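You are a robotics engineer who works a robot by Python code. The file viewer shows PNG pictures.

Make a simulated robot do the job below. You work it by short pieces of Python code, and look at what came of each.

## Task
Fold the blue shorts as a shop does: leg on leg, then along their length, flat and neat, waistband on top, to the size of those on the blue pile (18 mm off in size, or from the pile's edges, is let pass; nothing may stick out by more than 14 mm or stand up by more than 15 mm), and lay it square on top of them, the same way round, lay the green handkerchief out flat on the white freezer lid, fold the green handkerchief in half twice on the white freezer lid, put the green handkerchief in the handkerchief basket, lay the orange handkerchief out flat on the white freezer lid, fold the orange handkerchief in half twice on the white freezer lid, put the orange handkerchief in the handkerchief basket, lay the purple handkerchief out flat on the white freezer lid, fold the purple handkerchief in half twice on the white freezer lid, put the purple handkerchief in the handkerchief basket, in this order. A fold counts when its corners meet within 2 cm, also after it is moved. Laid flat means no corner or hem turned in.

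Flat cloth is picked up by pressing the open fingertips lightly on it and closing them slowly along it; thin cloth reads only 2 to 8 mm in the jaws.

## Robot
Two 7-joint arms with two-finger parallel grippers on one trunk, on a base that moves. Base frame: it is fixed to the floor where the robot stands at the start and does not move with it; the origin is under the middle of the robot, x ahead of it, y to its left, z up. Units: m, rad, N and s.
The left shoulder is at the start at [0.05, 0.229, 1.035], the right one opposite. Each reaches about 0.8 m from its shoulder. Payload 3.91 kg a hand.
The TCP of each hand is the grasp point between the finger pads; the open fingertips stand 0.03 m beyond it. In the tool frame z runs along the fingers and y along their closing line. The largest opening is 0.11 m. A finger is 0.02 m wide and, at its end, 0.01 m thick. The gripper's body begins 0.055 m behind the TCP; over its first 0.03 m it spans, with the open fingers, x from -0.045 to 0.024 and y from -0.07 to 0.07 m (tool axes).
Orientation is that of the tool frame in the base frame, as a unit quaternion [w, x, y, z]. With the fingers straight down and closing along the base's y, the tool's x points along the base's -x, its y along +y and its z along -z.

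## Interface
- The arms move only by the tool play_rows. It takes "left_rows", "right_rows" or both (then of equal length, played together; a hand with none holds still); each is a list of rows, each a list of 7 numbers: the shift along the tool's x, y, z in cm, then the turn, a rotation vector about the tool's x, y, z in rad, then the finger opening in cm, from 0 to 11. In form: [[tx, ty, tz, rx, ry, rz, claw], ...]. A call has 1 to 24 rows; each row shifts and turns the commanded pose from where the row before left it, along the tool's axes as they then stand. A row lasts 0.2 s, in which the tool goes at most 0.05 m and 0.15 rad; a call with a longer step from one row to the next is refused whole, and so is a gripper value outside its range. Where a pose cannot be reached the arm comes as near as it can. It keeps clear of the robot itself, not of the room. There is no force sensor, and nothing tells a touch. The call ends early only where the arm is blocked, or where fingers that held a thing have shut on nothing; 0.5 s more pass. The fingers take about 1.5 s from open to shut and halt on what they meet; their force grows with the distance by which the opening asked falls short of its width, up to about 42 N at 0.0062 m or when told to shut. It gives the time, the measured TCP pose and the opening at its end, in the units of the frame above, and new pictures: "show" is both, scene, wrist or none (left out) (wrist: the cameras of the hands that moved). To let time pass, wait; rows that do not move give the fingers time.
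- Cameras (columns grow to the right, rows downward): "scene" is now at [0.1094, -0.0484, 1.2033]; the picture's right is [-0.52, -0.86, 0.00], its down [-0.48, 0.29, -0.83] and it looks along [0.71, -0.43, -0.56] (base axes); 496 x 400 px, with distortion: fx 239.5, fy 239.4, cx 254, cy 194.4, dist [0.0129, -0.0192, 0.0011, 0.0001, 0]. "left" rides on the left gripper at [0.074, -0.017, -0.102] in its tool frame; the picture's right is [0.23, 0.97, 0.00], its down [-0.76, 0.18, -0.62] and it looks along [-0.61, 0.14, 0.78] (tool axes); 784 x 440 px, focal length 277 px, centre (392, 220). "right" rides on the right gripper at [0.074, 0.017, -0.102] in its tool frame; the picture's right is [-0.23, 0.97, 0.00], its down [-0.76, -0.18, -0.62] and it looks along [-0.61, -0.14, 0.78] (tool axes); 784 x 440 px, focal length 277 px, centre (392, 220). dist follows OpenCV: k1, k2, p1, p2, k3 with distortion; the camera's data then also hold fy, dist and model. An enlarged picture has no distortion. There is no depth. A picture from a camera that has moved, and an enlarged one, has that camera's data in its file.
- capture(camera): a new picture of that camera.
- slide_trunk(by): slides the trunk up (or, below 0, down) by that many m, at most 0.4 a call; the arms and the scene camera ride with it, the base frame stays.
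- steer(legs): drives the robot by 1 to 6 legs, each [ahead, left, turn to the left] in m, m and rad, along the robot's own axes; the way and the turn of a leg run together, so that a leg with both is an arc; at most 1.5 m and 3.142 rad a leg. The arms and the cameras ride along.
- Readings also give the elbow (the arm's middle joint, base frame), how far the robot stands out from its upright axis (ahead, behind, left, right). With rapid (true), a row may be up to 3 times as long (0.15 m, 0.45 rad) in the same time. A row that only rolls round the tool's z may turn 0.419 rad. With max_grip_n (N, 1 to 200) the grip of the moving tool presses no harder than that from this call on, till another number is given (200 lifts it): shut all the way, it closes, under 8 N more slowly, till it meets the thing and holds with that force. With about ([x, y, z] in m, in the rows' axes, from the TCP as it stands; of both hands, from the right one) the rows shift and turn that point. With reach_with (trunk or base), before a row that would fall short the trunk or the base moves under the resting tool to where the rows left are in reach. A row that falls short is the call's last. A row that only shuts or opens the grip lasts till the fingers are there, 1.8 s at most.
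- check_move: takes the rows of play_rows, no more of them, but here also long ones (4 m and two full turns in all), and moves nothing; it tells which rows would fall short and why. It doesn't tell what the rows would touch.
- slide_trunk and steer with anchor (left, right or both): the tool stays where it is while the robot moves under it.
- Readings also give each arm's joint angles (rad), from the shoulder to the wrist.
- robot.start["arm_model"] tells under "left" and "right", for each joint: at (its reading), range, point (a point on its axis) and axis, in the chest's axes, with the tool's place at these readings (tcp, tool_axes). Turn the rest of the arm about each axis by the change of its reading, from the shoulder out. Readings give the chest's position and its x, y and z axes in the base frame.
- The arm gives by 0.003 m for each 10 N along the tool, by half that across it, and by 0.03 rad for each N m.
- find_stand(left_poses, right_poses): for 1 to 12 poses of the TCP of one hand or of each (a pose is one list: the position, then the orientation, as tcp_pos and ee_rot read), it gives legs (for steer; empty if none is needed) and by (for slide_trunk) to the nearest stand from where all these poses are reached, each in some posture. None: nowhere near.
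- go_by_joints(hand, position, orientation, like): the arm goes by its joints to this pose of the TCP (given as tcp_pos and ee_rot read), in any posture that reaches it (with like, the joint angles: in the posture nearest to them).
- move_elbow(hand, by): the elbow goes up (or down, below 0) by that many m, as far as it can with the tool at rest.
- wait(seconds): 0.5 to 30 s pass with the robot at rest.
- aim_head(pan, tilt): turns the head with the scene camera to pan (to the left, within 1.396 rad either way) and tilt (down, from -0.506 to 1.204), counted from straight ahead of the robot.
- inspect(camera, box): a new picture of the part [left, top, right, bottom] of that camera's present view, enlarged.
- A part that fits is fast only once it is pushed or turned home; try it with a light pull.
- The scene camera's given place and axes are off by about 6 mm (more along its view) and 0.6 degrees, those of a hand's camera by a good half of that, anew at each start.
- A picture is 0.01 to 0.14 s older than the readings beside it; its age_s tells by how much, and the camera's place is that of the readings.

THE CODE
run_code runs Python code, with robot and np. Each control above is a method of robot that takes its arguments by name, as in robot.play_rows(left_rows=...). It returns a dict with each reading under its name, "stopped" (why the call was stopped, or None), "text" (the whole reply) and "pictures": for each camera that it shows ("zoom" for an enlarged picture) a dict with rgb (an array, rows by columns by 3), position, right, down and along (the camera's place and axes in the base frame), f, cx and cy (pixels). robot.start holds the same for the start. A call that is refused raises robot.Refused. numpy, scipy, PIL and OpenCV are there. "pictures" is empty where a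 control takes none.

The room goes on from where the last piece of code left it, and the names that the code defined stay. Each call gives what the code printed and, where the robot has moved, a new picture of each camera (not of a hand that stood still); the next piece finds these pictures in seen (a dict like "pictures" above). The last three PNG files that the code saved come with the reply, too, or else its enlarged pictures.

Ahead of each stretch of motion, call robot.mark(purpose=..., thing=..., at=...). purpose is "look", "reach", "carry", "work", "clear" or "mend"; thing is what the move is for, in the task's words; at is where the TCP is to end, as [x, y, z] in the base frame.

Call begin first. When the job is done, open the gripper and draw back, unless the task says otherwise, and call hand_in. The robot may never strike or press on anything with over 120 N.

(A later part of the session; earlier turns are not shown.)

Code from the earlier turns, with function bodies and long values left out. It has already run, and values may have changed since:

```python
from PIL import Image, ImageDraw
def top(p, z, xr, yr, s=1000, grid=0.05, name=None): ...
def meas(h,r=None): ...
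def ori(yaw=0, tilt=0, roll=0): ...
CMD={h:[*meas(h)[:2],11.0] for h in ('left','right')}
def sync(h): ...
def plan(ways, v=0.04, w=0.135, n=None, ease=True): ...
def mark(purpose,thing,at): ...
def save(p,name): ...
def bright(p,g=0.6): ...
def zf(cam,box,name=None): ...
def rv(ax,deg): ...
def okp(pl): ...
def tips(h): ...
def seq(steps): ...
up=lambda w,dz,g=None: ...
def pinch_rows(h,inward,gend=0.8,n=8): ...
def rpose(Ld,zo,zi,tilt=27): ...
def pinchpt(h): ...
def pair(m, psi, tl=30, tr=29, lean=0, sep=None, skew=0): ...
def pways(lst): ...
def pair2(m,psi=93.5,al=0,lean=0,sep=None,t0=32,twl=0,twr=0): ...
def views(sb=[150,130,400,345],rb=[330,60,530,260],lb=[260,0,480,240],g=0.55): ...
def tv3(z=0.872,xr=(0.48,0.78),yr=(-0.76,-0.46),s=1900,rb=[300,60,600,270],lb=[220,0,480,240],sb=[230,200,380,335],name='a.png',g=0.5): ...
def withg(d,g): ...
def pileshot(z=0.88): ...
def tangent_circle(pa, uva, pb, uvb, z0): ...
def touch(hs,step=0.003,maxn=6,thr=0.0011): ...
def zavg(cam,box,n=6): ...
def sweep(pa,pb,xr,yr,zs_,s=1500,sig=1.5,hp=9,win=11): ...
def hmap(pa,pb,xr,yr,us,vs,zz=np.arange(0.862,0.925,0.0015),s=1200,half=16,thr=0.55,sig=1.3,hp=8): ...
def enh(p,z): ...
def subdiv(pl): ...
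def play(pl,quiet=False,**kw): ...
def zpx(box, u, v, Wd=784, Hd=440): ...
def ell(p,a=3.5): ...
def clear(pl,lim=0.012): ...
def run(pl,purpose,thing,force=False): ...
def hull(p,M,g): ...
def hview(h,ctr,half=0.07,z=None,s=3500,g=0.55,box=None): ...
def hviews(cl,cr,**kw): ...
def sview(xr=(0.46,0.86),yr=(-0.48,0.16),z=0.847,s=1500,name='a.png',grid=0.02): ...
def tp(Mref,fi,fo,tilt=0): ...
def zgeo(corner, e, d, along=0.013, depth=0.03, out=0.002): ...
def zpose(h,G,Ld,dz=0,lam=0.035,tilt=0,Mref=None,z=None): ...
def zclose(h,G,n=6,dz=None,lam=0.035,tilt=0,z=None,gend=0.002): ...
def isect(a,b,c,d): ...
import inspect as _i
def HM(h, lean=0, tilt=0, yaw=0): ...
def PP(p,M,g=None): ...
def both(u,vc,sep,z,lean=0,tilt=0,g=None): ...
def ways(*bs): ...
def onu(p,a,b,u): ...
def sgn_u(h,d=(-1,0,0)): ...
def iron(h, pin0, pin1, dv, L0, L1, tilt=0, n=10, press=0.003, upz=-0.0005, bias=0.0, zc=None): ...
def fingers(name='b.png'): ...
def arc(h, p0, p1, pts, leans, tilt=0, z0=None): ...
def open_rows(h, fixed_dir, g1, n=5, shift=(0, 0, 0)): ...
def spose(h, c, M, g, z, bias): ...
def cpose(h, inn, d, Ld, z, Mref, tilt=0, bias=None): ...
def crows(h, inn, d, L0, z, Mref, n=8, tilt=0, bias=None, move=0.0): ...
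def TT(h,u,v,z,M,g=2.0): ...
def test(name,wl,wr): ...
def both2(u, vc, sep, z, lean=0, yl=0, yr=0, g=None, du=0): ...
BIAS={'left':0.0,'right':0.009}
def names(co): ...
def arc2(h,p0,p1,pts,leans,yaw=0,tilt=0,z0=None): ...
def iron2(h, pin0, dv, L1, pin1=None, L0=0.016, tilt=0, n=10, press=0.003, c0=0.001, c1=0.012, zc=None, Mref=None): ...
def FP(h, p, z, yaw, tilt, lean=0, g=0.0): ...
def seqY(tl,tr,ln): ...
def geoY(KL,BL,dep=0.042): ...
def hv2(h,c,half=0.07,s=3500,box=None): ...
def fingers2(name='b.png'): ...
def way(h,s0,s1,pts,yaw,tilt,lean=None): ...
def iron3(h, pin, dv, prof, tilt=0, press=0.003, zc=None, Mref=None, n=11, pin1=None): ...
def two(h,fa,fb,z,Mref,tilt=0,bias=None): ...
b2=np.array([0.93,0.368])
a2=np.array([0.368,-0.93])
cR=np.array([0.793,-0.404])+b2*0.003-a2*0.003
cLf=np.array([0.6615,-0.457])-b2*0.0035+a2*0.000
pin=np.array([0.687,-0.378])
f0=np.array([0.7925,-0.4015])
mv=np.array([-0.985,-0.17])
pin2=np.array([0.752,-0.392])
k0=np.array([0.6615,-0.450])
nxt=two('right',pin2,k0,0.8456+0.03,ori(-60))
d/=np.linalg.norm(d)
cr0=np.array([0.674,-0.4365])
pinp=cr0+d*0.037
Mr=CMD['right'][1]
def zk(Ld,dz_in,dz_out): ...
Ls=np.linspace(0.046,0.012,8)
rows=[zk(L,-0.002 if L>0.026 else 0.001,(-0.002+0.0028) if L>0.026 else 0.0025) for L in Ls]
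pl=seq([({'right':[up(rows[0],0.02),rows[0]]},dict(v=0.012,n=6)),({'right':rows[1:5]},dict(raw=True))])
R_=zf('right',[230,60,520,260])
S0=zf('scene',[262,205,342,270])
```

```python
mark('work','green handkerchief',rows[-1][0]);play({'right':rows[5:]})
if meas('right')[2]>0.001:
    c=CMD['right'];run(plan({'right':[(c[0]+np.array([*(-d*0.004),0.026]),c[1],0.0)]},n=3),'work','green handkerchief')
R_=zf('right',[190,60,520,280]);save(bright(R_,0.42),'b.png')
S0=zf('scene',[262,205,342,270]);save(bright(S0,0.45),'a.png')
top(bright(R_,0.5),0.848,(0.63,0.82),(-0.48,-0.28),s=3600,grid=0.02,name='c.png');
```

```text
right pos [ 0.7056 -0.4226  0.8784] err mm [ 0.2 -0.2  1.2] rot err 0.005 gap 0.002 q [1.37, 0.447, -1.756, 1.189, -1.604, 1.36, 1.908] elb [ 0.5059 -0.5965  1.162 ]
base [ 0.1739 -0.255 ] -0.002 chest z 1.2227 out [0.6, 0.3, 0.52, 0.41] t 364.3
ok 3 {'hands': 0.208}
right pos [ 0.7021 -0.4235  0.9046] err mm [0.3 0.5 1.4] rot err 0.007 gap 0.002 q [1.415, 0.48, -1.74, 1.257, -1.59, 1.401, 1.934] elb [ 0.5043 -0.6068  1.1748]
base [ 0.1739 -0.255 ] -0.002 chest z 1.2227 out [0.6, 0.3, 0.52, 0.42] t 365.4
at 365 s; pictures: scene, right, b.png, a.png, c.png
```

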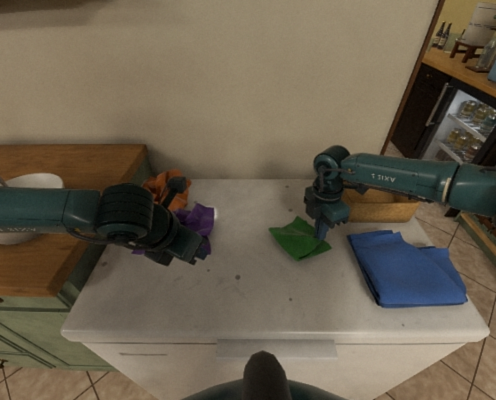

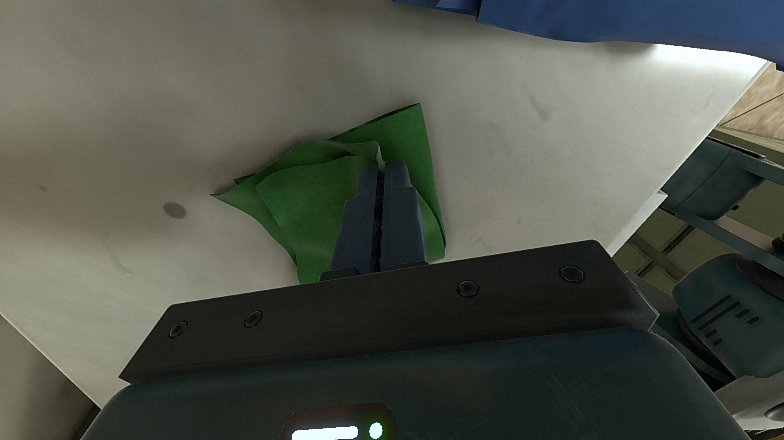

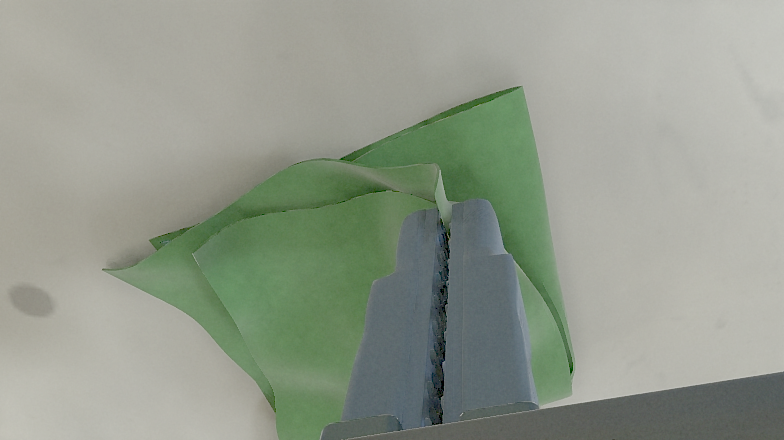

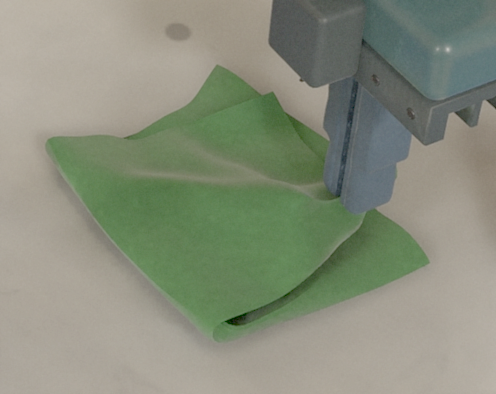

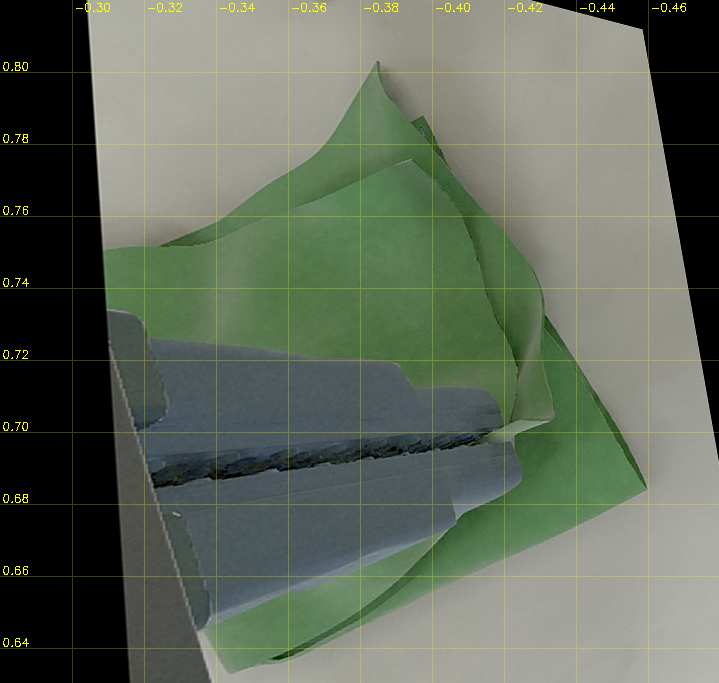

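```python
c=CMD['right'];run(plan({'right':[(c[0]+np.array([*(-d*0.006+a2*0.002),0.014]),c[1],0.0),(c[0]+np.array([*(-d*0.02+a2*0.004),0.012]),c[1],0.0)]},n=4),'work','green handkerchief')
def look3(box=[170,40,520,290]):
    global R_,S0
    R_=zf('right',box);save(bright(R_,0.42),'b.png')
    S0=zf('scene',[262,205,342,270]);save(bright(S0,0.45),'a.png')
    top(bright(R_,0.5),0.848,(0.63,0.82),(-0.48,-0.28),s=3600,grid=0.02,name='c.png')
look3()
```

```text
ok 4 {'hands': 0.209}
right pos [ 0.6849 -0.4356  0.9163] err mm [-0.1  0.3  1.1] rot err 0.007 gap 0.002 q [1.436, 0.56, -1.74, 1.379, -1.595, 1.415, 1.976] elb [ 0.4949 -0.6281  1.183 ]
base [ 0.1739 -0.255 ] -0.002 chest z 1.2227 out [0.58, 0.3, 0.52, 0.44] t 366.6
at 367 s; pictures: scene, right, b.png, a.png, c.png
```

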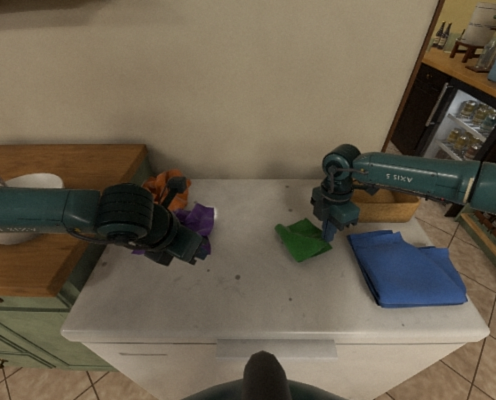

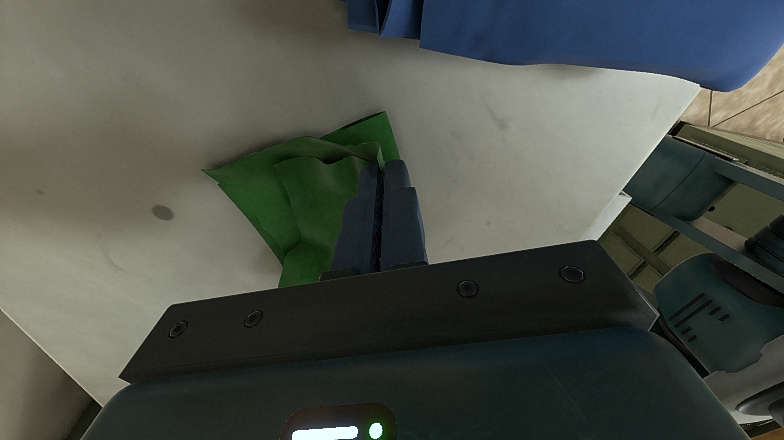

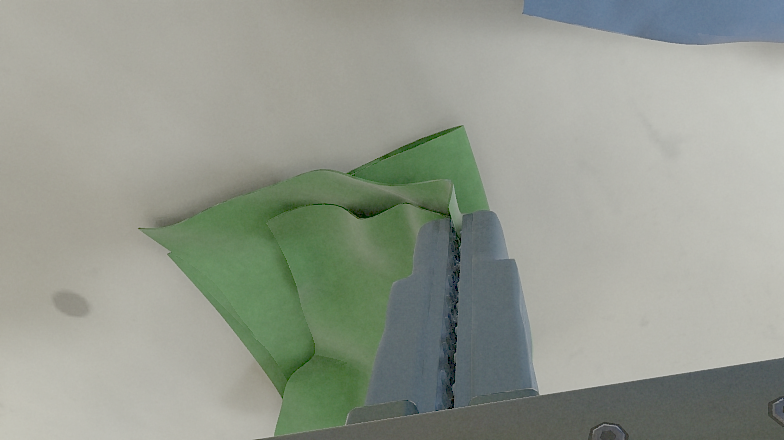

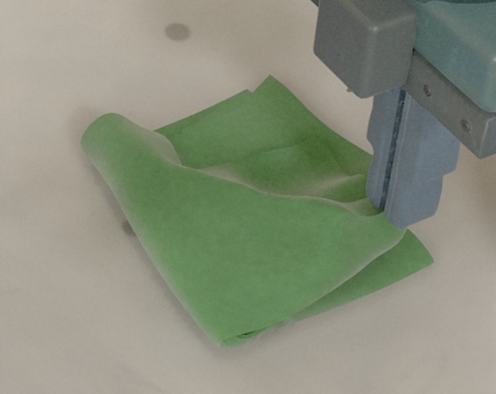

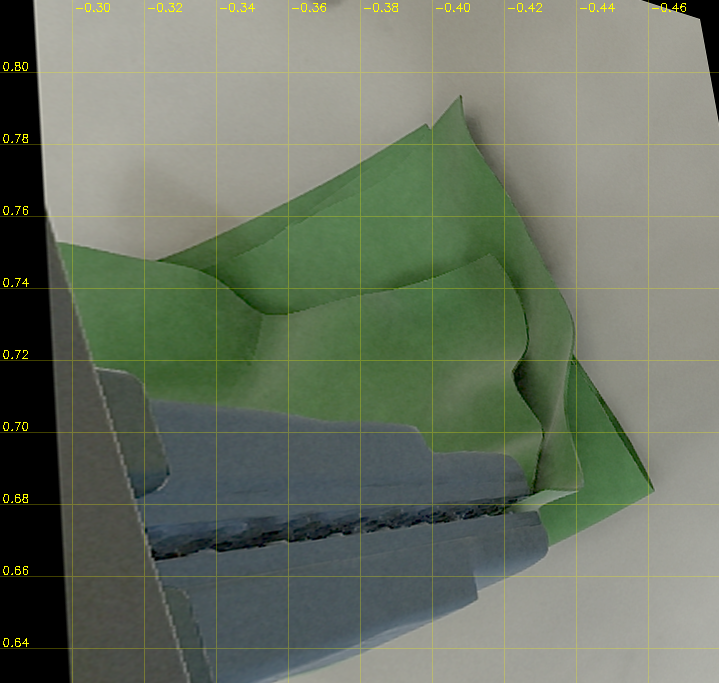

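```python
Mr=CMD['right'][1];ax=np.array([d[1],-d[0],0])
Ml_=rv(ax,20)@Mr;print(Ml_[:,2])
if Ml_[:2,2]@d<0: Ml_=rv(ax,-20)@Mr
p1=PP((0.680,-0.4335,0.8457+0.009),Ml_,0.0)
pl=plan({'right':[p1]},n=4);run(pl,'work','green handkerchief')
po={'right':open_rows('right',(*(-d),0),2.2,n=3,shift=(*(-d*0.004),0.002))}
hv=PP((0.70,-0.428,0.8457+0.04),Mr,1.5)
pl=seq([(po,dict(raw=True)),({'right':[(po['right'][-1][0]+np.array([*(-d*0.008),0.025]),Ml_,2.2),hv]},dict(v=0.02))])
run(pl,'clear','green handkerchief');look3()
```

```text
[ 0.211   0.0951 -0.9728]
ok 4 {'hands': 0.213}
right pos [ 0.6739 -0.4362  0.885 ] err mm [0.2 0.2 1.1] rot err 0.004 gap 0.002 q [1.349, 0.75, -1.756, 1.676, -1.913, 1.063, 2.175] elb [ 0.4578 -0.6768  1.166 ]
base [ 0.1739 -0.255 ] -0.002 chest z 1.2227 out [0.55, 0.3, 0.52, 0.49] t 367.7
ok 7 {'hands': 0.211}
right pos [ 0.7031 -0.427   0.9167] err mm [-0.1 -0.4  1.2] rot err 0.004 gap 0.0145 q [1.45, 0.489, -1.758, 1.267, -1.559, 1.415, 1.929] elb [ 0.5049 -0.6086  1.184 ]
base [ 0.1738 -0.2551] -0.003 chest z 1.2211 out [0.6, 0.3, 0.52, 0.43] t 369.8
at 370 s; pictures: scene, right, b.png, a.png, c.png
```

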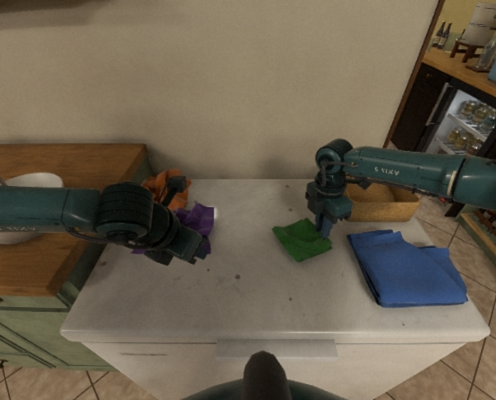

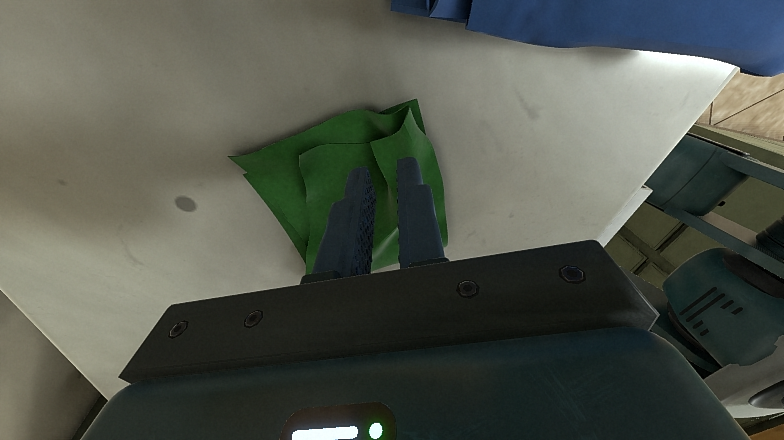

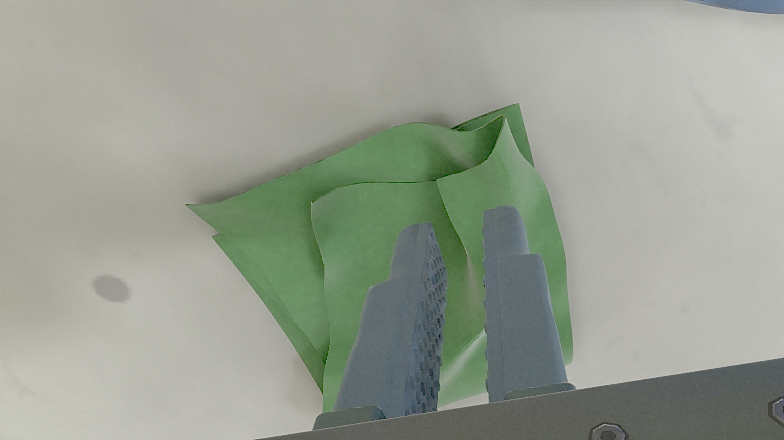

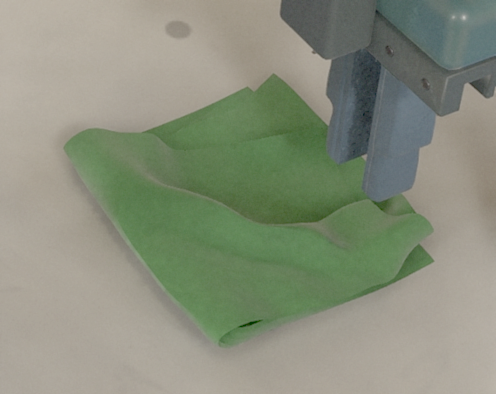

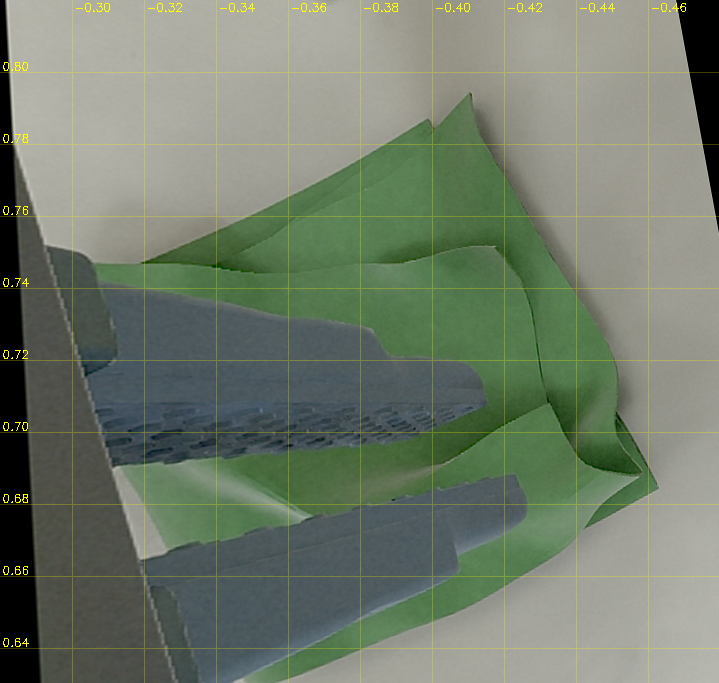

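```python
pin=np.array([0.677,-0.441]);f0=np.array([0.738,-0.411]);f1=np.array([0.7705,-0.395])
sg=1 if Mr[:2,1]@d>0 else -1
def pd(f,dzf):
    Ld=np.linalg.norm(f-pin);return tp(Mr,(*pin,0.8457-0.0035),(*f,0.8457-0.0035+dzf-sg*BIAS['right']*Ld),0)
rows=[pd(f0*(1-s)+f1*s,0.0014) for s in np.linspace(0,1,7)]
pl=seq([({'right':[up(rows[0],0.025),rows[0]]},dict(v=0.012,n=6)),({'right':rows[1:]},dict(raw=True))])
run(pl,'work','green handkerchief');look3([230,60,560,290])
```

```text
ok 12 {'hands': 0.211}
right pos [ 0.7231 -0.4187  0.8771] err mm [-0.1 -0.4  3.7] rot err 0.006 gap 0.094 q [1.374, 0.473, -1.756, 1.222, -1.653, 1.237, 1.89] elb [ 0.5023 -0.6041  1.162 ]
base [ 0.1738 -0.2551] -0.002 chest z 1.2212 out [0.61, 0.3, 0.52, 0.42] t 372.5
at 373 s; pictures: scene, right, b.png, a.png, c.png
```

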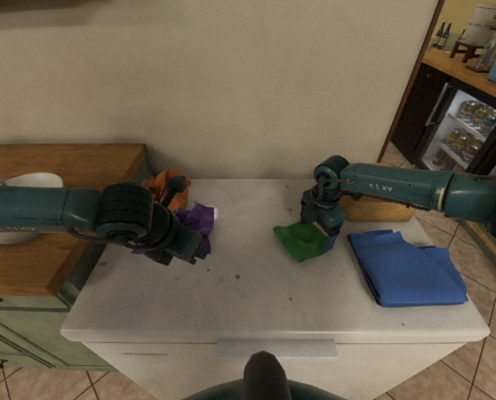

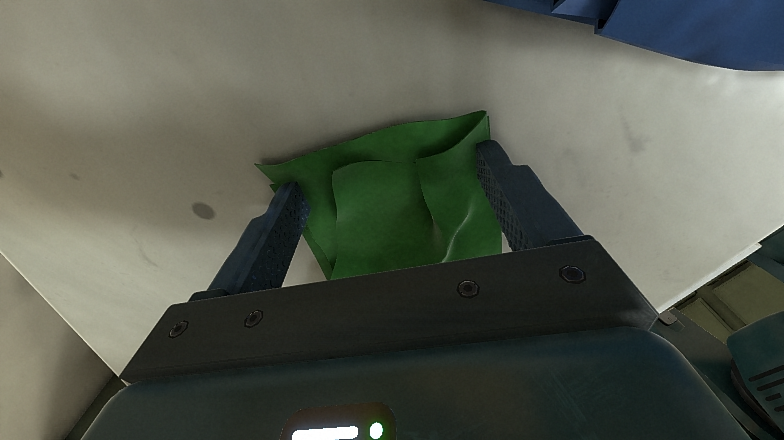

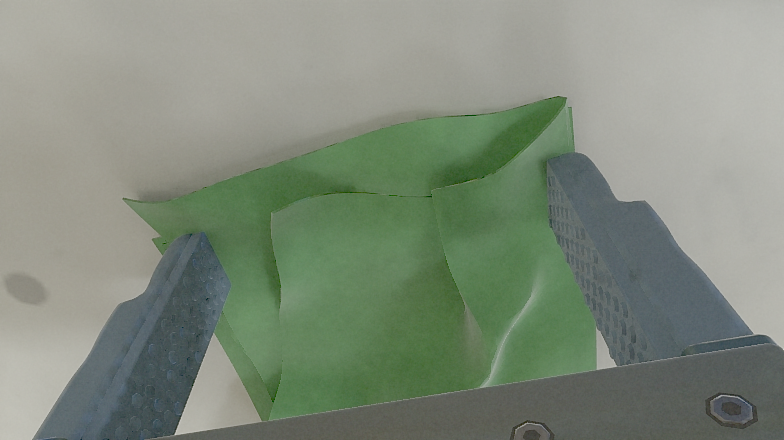

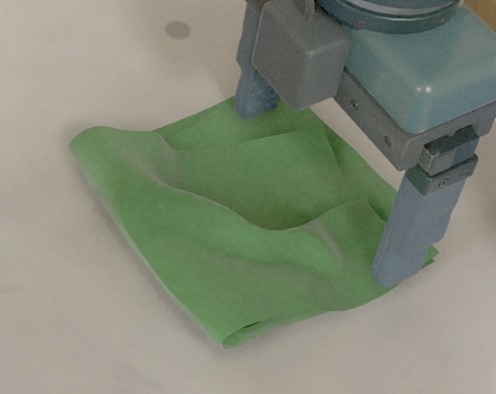

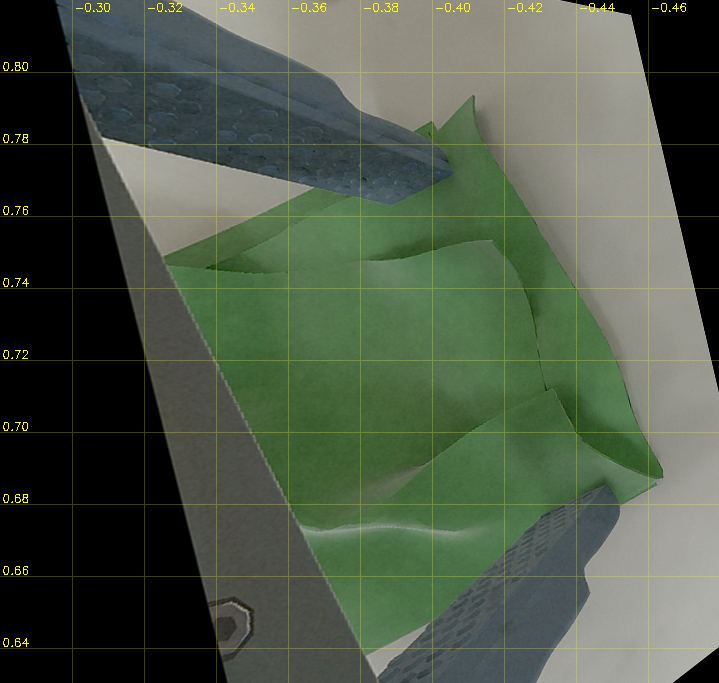

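```python
f0=np.array([0.7385,-0.408]);f1=np.array([0.771,-0.392])
def pd2(f,pz,fz):
    Ld=np.linalg.norm(f-pin);return tp(Mr,(*pin,0.8457+pz),(*f,0.8457+fz-sg*BIAS['right']*Ld),0)
back=[pd2(f1,-0.001,0.010),pd2((f0+f1)/2,-0.001,0.012),pd2(f0,-0.001,0.010),pd2(f0,-0.005,-0.0052)]
rows=[pd2(f0*(1-s)+f1*s,-0.005,-0.0052) for s in np.linspace(0,1,7)]
run({'right':back+rows[1:4]},'mend','green handkerchief');look3([230,60,560,290])
```

```text
ok 7 {'hands': 0.214}
right pos [ 0.7156 -0.4205  0.8762] err mm [-0.   0.1  5.2] rot err 0.006 gap 0.078 q [1.374, 0.485, -1.759, 1.246, -1.653, 1.25, 1.876] elb [ 0.5014 -0.6074  1.1619]
base [ 0.1738 -0.2551] -0.003 chest z 1.2212 out [0.6, 0.3, 0.52, 0.42] t 374.4
at 374 s; pictures: scene, right, b.png, a.png, c.png
```

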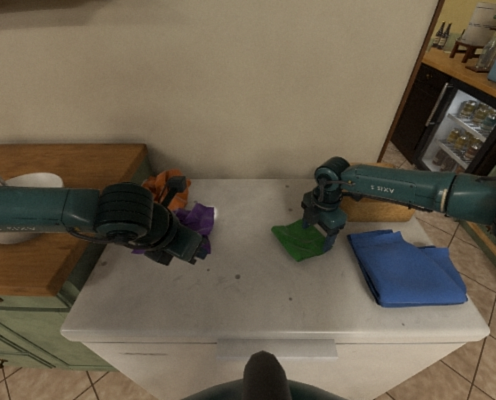

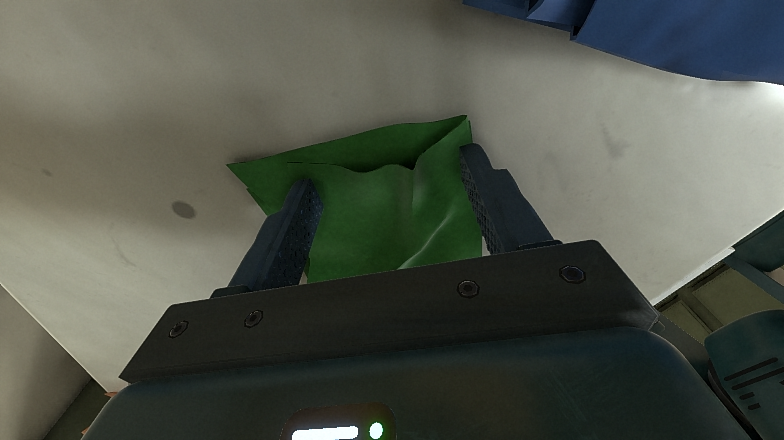

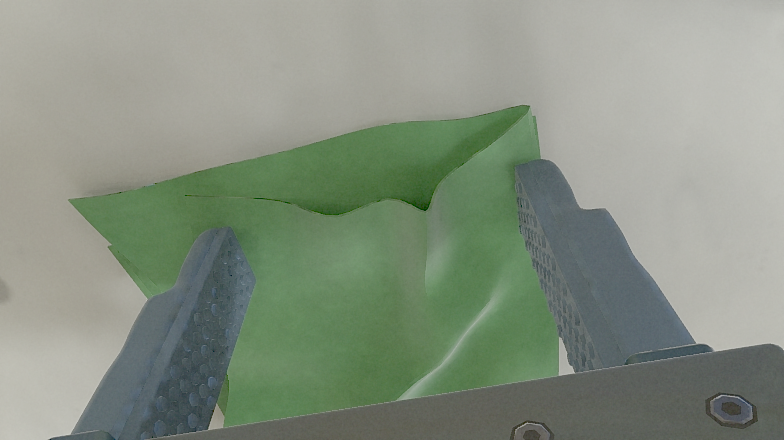

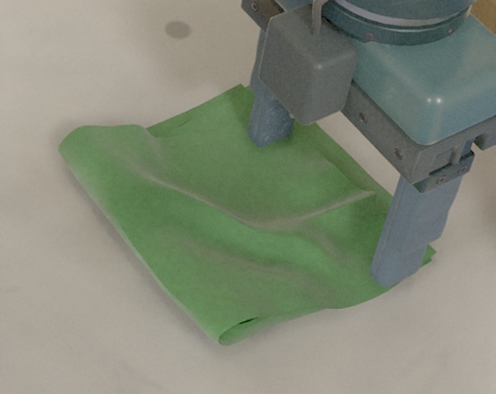

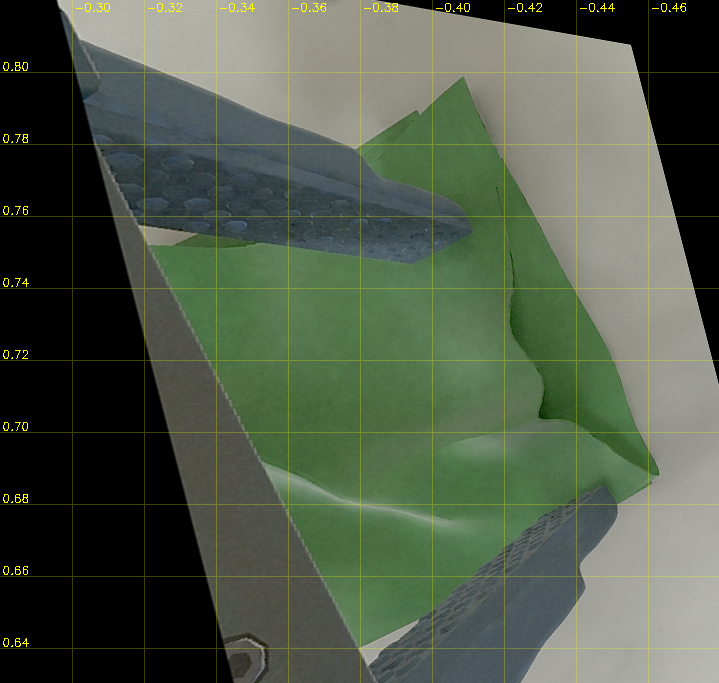

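```python
fm=(f0+f1)/2;f2=np.array([0.776,-0.3895])
rows=[pd2(fm*(1-s)+f2*s,-0.005,-0.0052) for s in np.linspace(0,1,5)]
e_=rows[-1]
pl=seq([({'right':rows[1:]},dict(raw=True)),({'right':[up(e_,0.02),(e_[0]+np.array([0.012,-0.008,0.045]),e_[1],e_[2])]},dict(n=4))])
run(pl,'work','green handkerchief');look3([230,60,560,290])
```

```text
ok 8 {'hands': 0.211}
right pos [ 0.7383 -0.4229  0.9159] err mm [ 0.   0.4 -0.2] rot err 0.004 gap 0.1015 q [1.433, 0.466, -1.721, 1.185, -1.609, 1.321, 1.817] elb [ 0.5071 -0.6025  1.1791]
base [ 0.1739 -0.255 ] -0.002 chest z 1.2208 out [0.63, 0.3, 0.52, 0.42] t 377.2
at 377 s; pictures: scene, right, b.png, a.png, c.png
```

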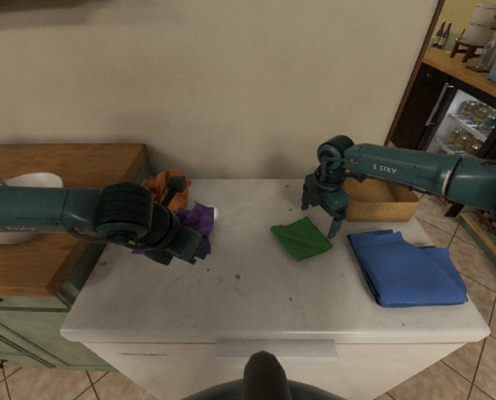

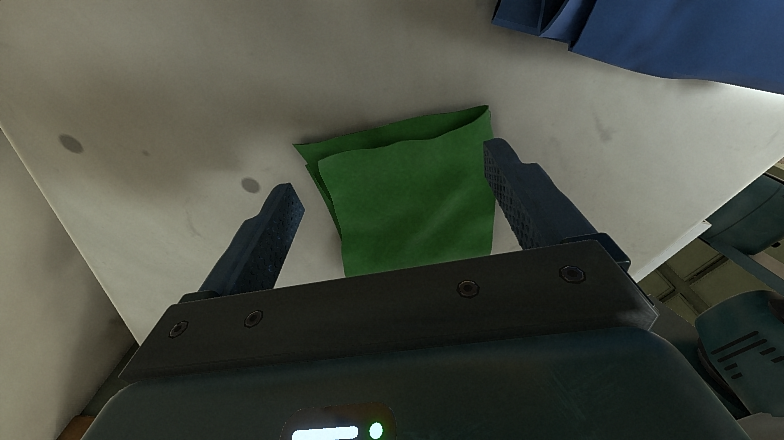

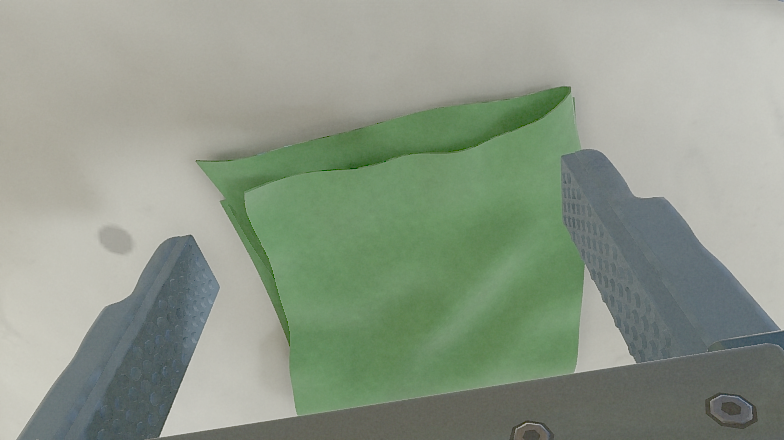

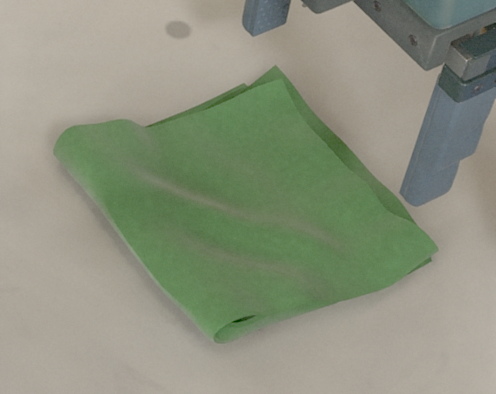

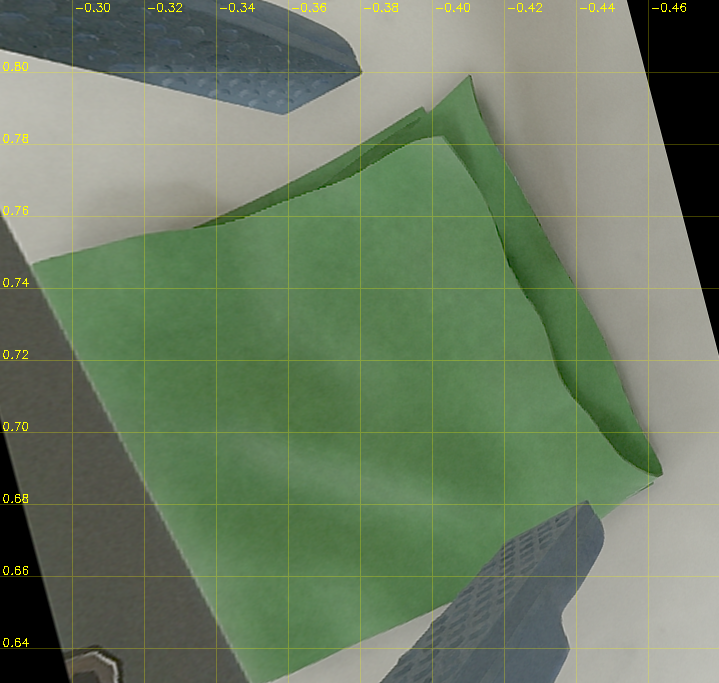

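```python
robot.wait(seconds=0.5)
fe,ff=np.array([0.733,-0.4205]),np.array([0.695,-0.333]);ctr=(fe+ff)/2;dd=(fe-ff)/np.linalg.norm(fe-ff);L0=np.linalg.norm(fe-ff)
TB=12
def taco(L,z=0.8457-0.005,c=None,dd_=None,Mref=ori(24,TB),tilt=TB):
    c=ctr if c is None else c;dd_=dd if dd_ is None else dd_
    p,M,g=two('right',c+dd_*max(L,0.012)/2,c-dd_*max(L,0.012)/2,z,Mref,tilt);return (p,M,(L-0.01)*100)
rows=[taco(L) for L in np.linspace(L0,0.01,15)]
pl=seq([({'right':[up(rows[0],0.035),rows[0]]},dict(v=0.014)),({'right':rows[1:7]},dict(raw=True))])
run(pl,'reach','green handkerchief');print(tips('right'));look3([230,30,560,280])
```

```text
ok 21 {'hands': 0.159}
right pos [ 0.7092 -0.3781  0.8777] err mm [0.8 1.4 5.8] rot err 0.006 gap 0.0484 q [1.393, 0.513, -1.82, 1.445, -1.813, 1.038, 0.609] elb [ 0.4991 -0.6157  1.1689]
base [ 0.1739 -0.255 ] -0.002 chest z 1.2232 out [0.61, 0.3, 0.52, 0.43] t 383.6
(array([ 0.7032, -0.3487,  0.8485]), array([ 0.7267, -0.4021,  0.8482]))
at 384 s; pictures: scene, right, b.png, a.png, c.png
```

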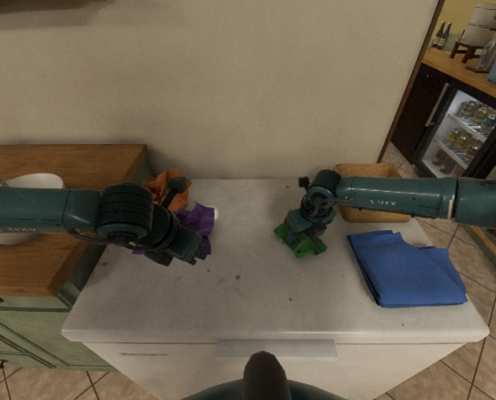

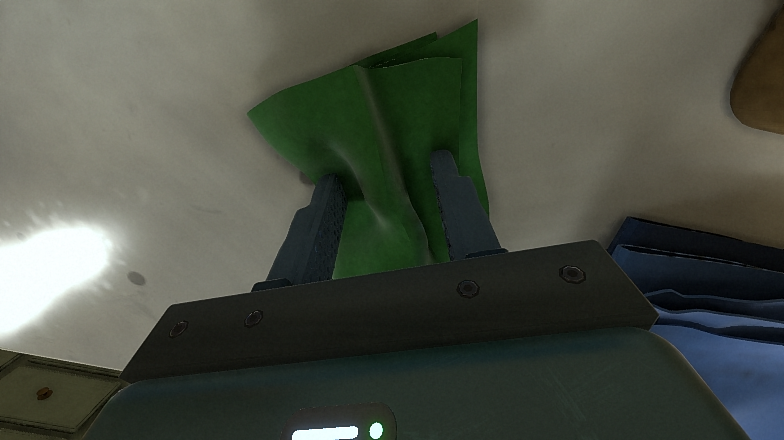

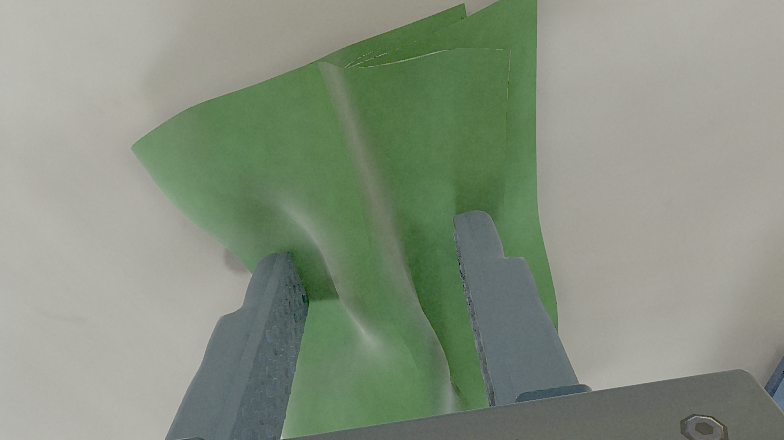

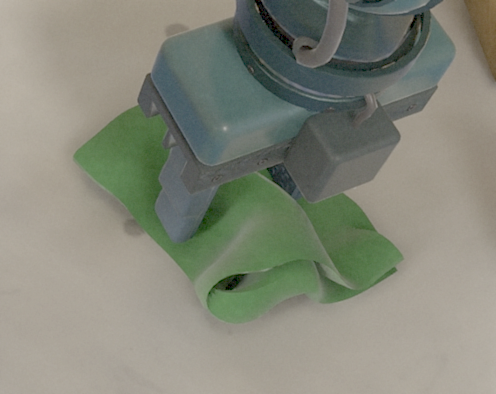

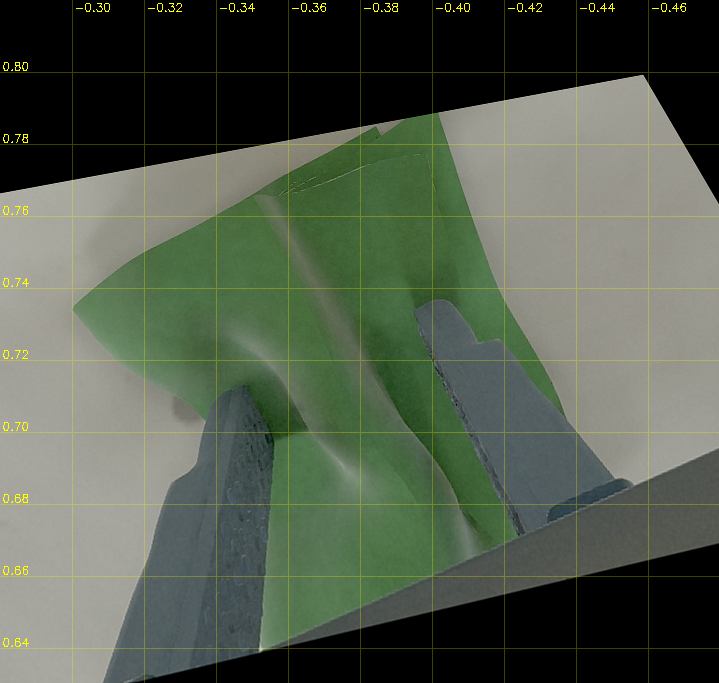

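```python
mark('reach','green handkerchief',rows[-1][0]);play({'right':rows[7:]})
c=CMD['right'];run(plan({'right':[up(c,0.035)]},n=3),'carry','green handkerchief');look3([230,30,560,280])
```

```text
STOPPED stopped in row 5 (right hand): the held thing left the tool; the commanded pose is now the measured one clock: 386.5
left_tcp_pos: [0.5156, -0.3112, 0.9874]
left_ee_rot: [0.091, 0.887, -0.406, 0.197]
left_finger_gap: 0.0299
left_joint angles: [1.632, 0.855, -1.876, 2.222, -2.07, 1.072, 0.99]
left_elbow: [0.4849, 0.0412, 1.23]
right_tcp_pos: [0.5455, -0.5913, 0.8781]
right_ee_rot: [-0.003, 0.994, 0.036, 0.107]
right_finger_gap: 0.0162
right_joint angles: [1.395, 0.511, -1.822, 1.449, -1.822, 1.044, 0.621]
right_elbow: [0.2679, -0.7449, 1.169]
right joints allow a turn about the tool's z of: [2.443, -3.665]
trunk travel left (down, up): [-0.443, 0.06]
robot x, y, heading: [0.0801, -0.2981, -0.338]
stands out: [0.61, 0.3, 0.52, 0.43]
chest position: [0.0829, -0.2942, 1.223]
chest axes: [[0.9429, -0.3329, 0.0003], [0.3329, 0.9429, -0.0001], [-0.0003, 0.0001, 1.0]]
head pan, tilt: [-0.002, 0.719]
stopped in row 5 (right hand): the held thing left the tool; the commanded pose is now the measured one
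ok 3 {'hands': 0.158}
right pos [ 0.7098 -0.3784  0.9121] err mm [-0.2 -0.1 -1. ] rot err 0.002 gap 0.0043 q [1.45, 0.538, -1.796, 1.503, -1.789, 1.105, 0.627] elb [ 0.4981 -0.6225  1.186 ]
base [ 0.1739 -0.255 ] -0.002 chest z 1.223 out [0.61, 0.3, 0.52, 0.44] t 387.8
at 388 s; pictures: scene, right, b.png, a.png, c.png
```

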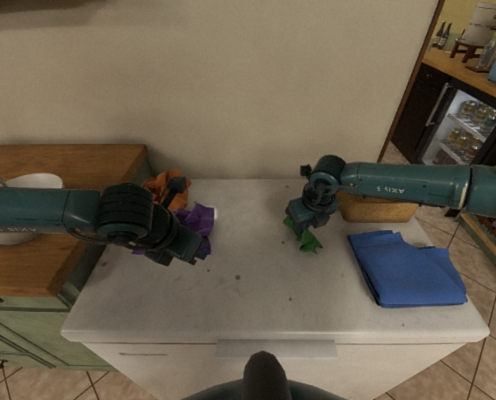

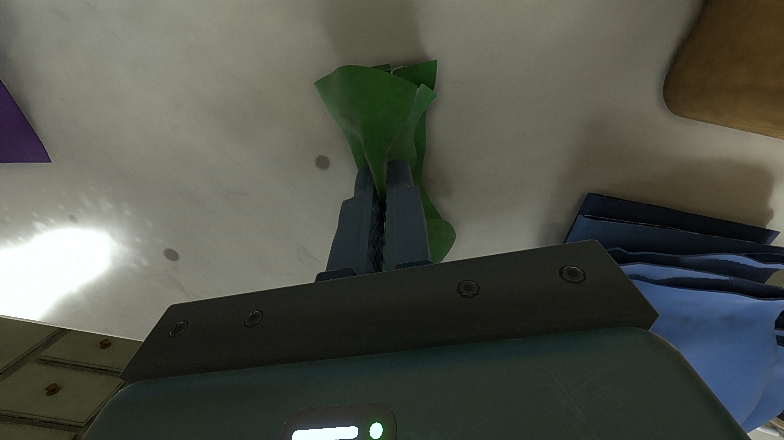

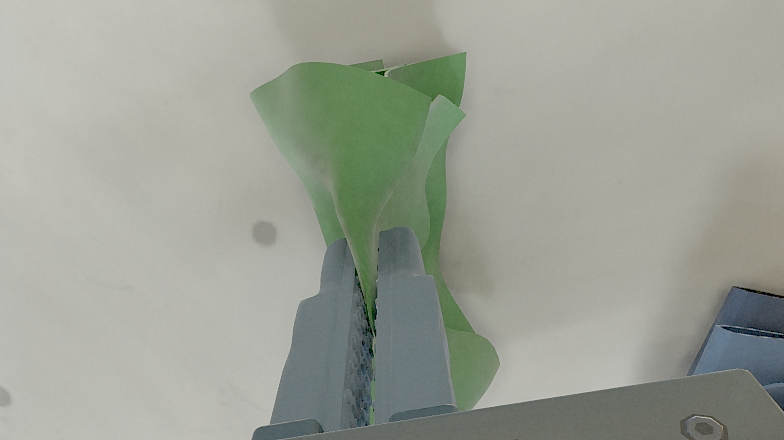

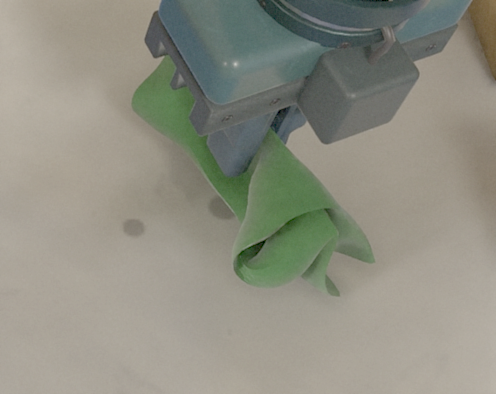

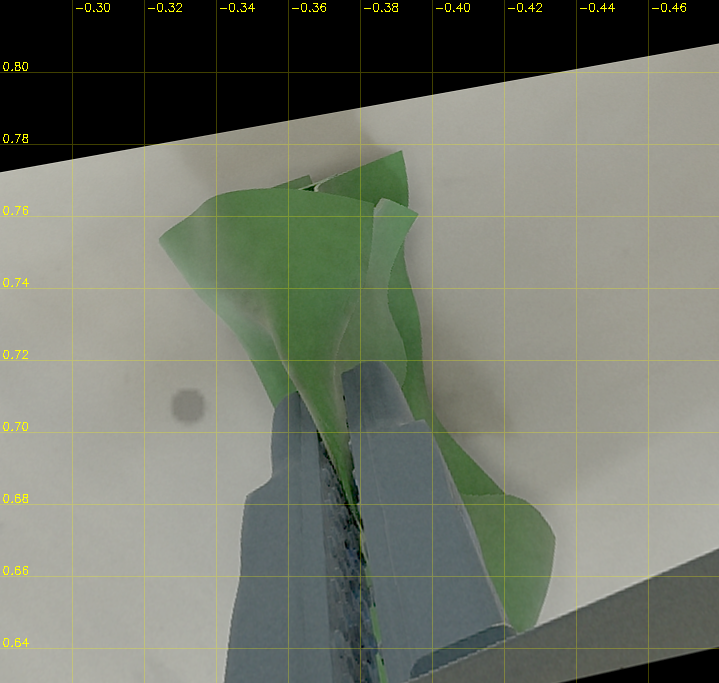

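```python
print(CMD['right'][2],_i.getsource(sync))
c=CMD['right']
p1=(c[0]+np.array([0.025,-0.03,0.075]),ori(16,TB+2),0.0)
run(plan({'right':[(c[0]+np.array([0.003,-0.003,0.03]),c[1],0.0),p1]},v=0.02),'carry','green handkerchief')
R_=zf('right',[230,20,560,280]);save(bright(R_,0.42),'b.png')
S0=zf('scene',[280,165,370,240]);save(bright(S0,0.45),'a.png')
Bk=zf('scene',[320,155,440,235]);save(bright(Bk,0.6),'c.png')
```

```text
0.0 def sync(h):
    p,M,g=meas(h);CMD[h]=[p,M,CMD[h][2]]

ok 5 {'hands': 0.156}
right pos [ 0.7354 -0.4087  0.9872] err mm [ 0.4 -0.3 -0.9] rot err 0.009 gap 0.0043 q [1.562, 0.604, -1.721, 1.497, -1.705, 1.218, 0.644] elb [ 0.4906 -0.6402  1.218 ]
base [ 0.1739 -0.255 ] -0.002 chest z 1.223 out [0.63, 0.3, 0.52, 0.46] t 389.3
at 389 s; pictures: scene, right, b.png, a.png, c.png
```

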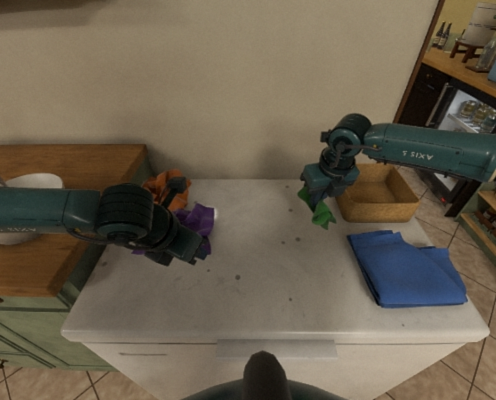

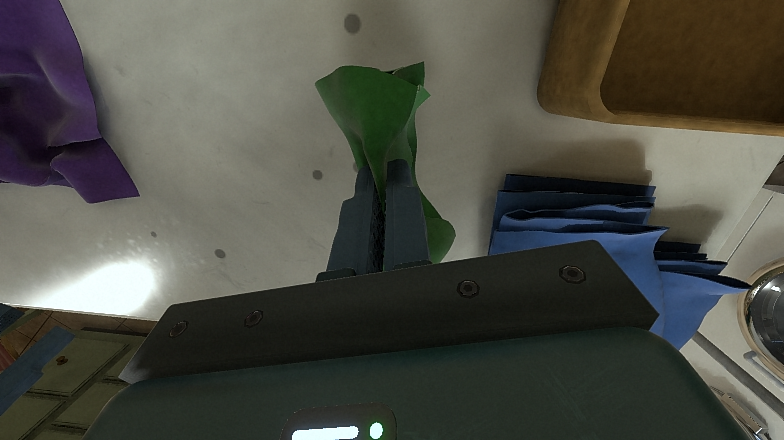

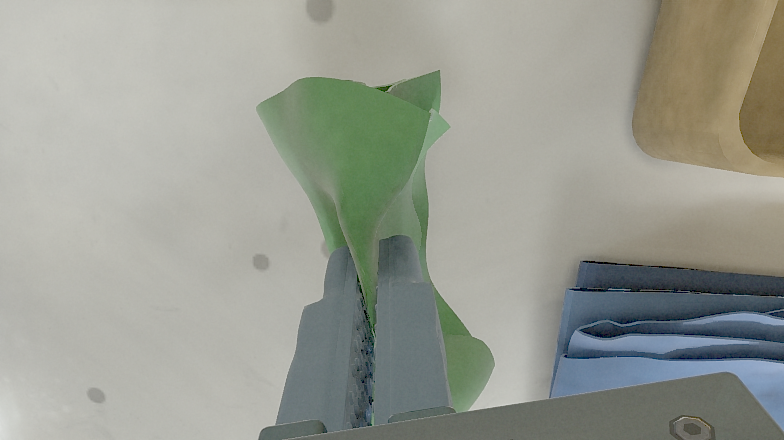

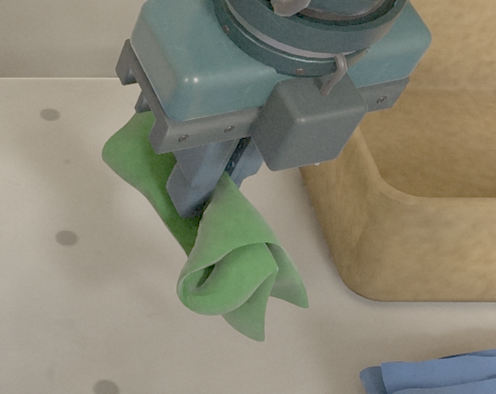

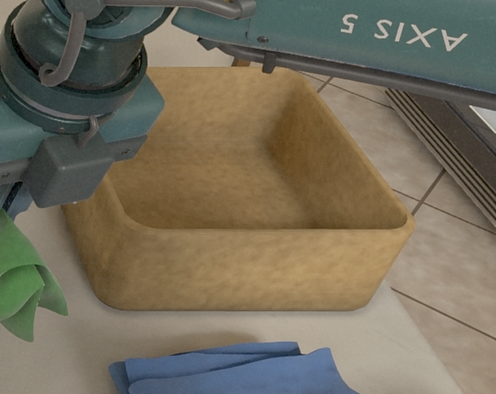

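```python
p2=PP((0.80,-0.53,0.985),ori(6,16),0.0);p3=PP((0.868,-0.625,0.965),ori(0,17),0.0)
pl=plan({'right':[p2,p3]},v=0.028)
run(pl,'carry','green handkerchief')
R_=zf('right',[100,0,700,330]);save(bright(R_,0.55),'b.png')
Image.fromarray(np.hstack([top(bright(R_,0.55),0.925,(0.74,1.02),(-0.76,-0.47),s=1900,grid=0.02),top(bright(R_,0.55),0.852,(0.74,1.02),(-0.76,-0.47),s=1900,grid=0.02)])).save('c.png')
```

```text
ok 10 {'hands': 0.194}
right pos [ 0.8595 -0.6252  0.9909] err mm [ 0.3 -0.2 -2.8] rot err 0.009 gap 0.0043 q [1.496, 0.49, -1.618, 0.504, -1.525, 1.18, 0.007] elb [ 0.506  -0.6091  1.202 ]
base [ 0.1739 -0.255 ] -0.002 chest z 1.2238 out [0.75, 0.3, 0.52, 0.43] t 391.9
at 392 s; pictures: scene, right, b.png, c.png
```

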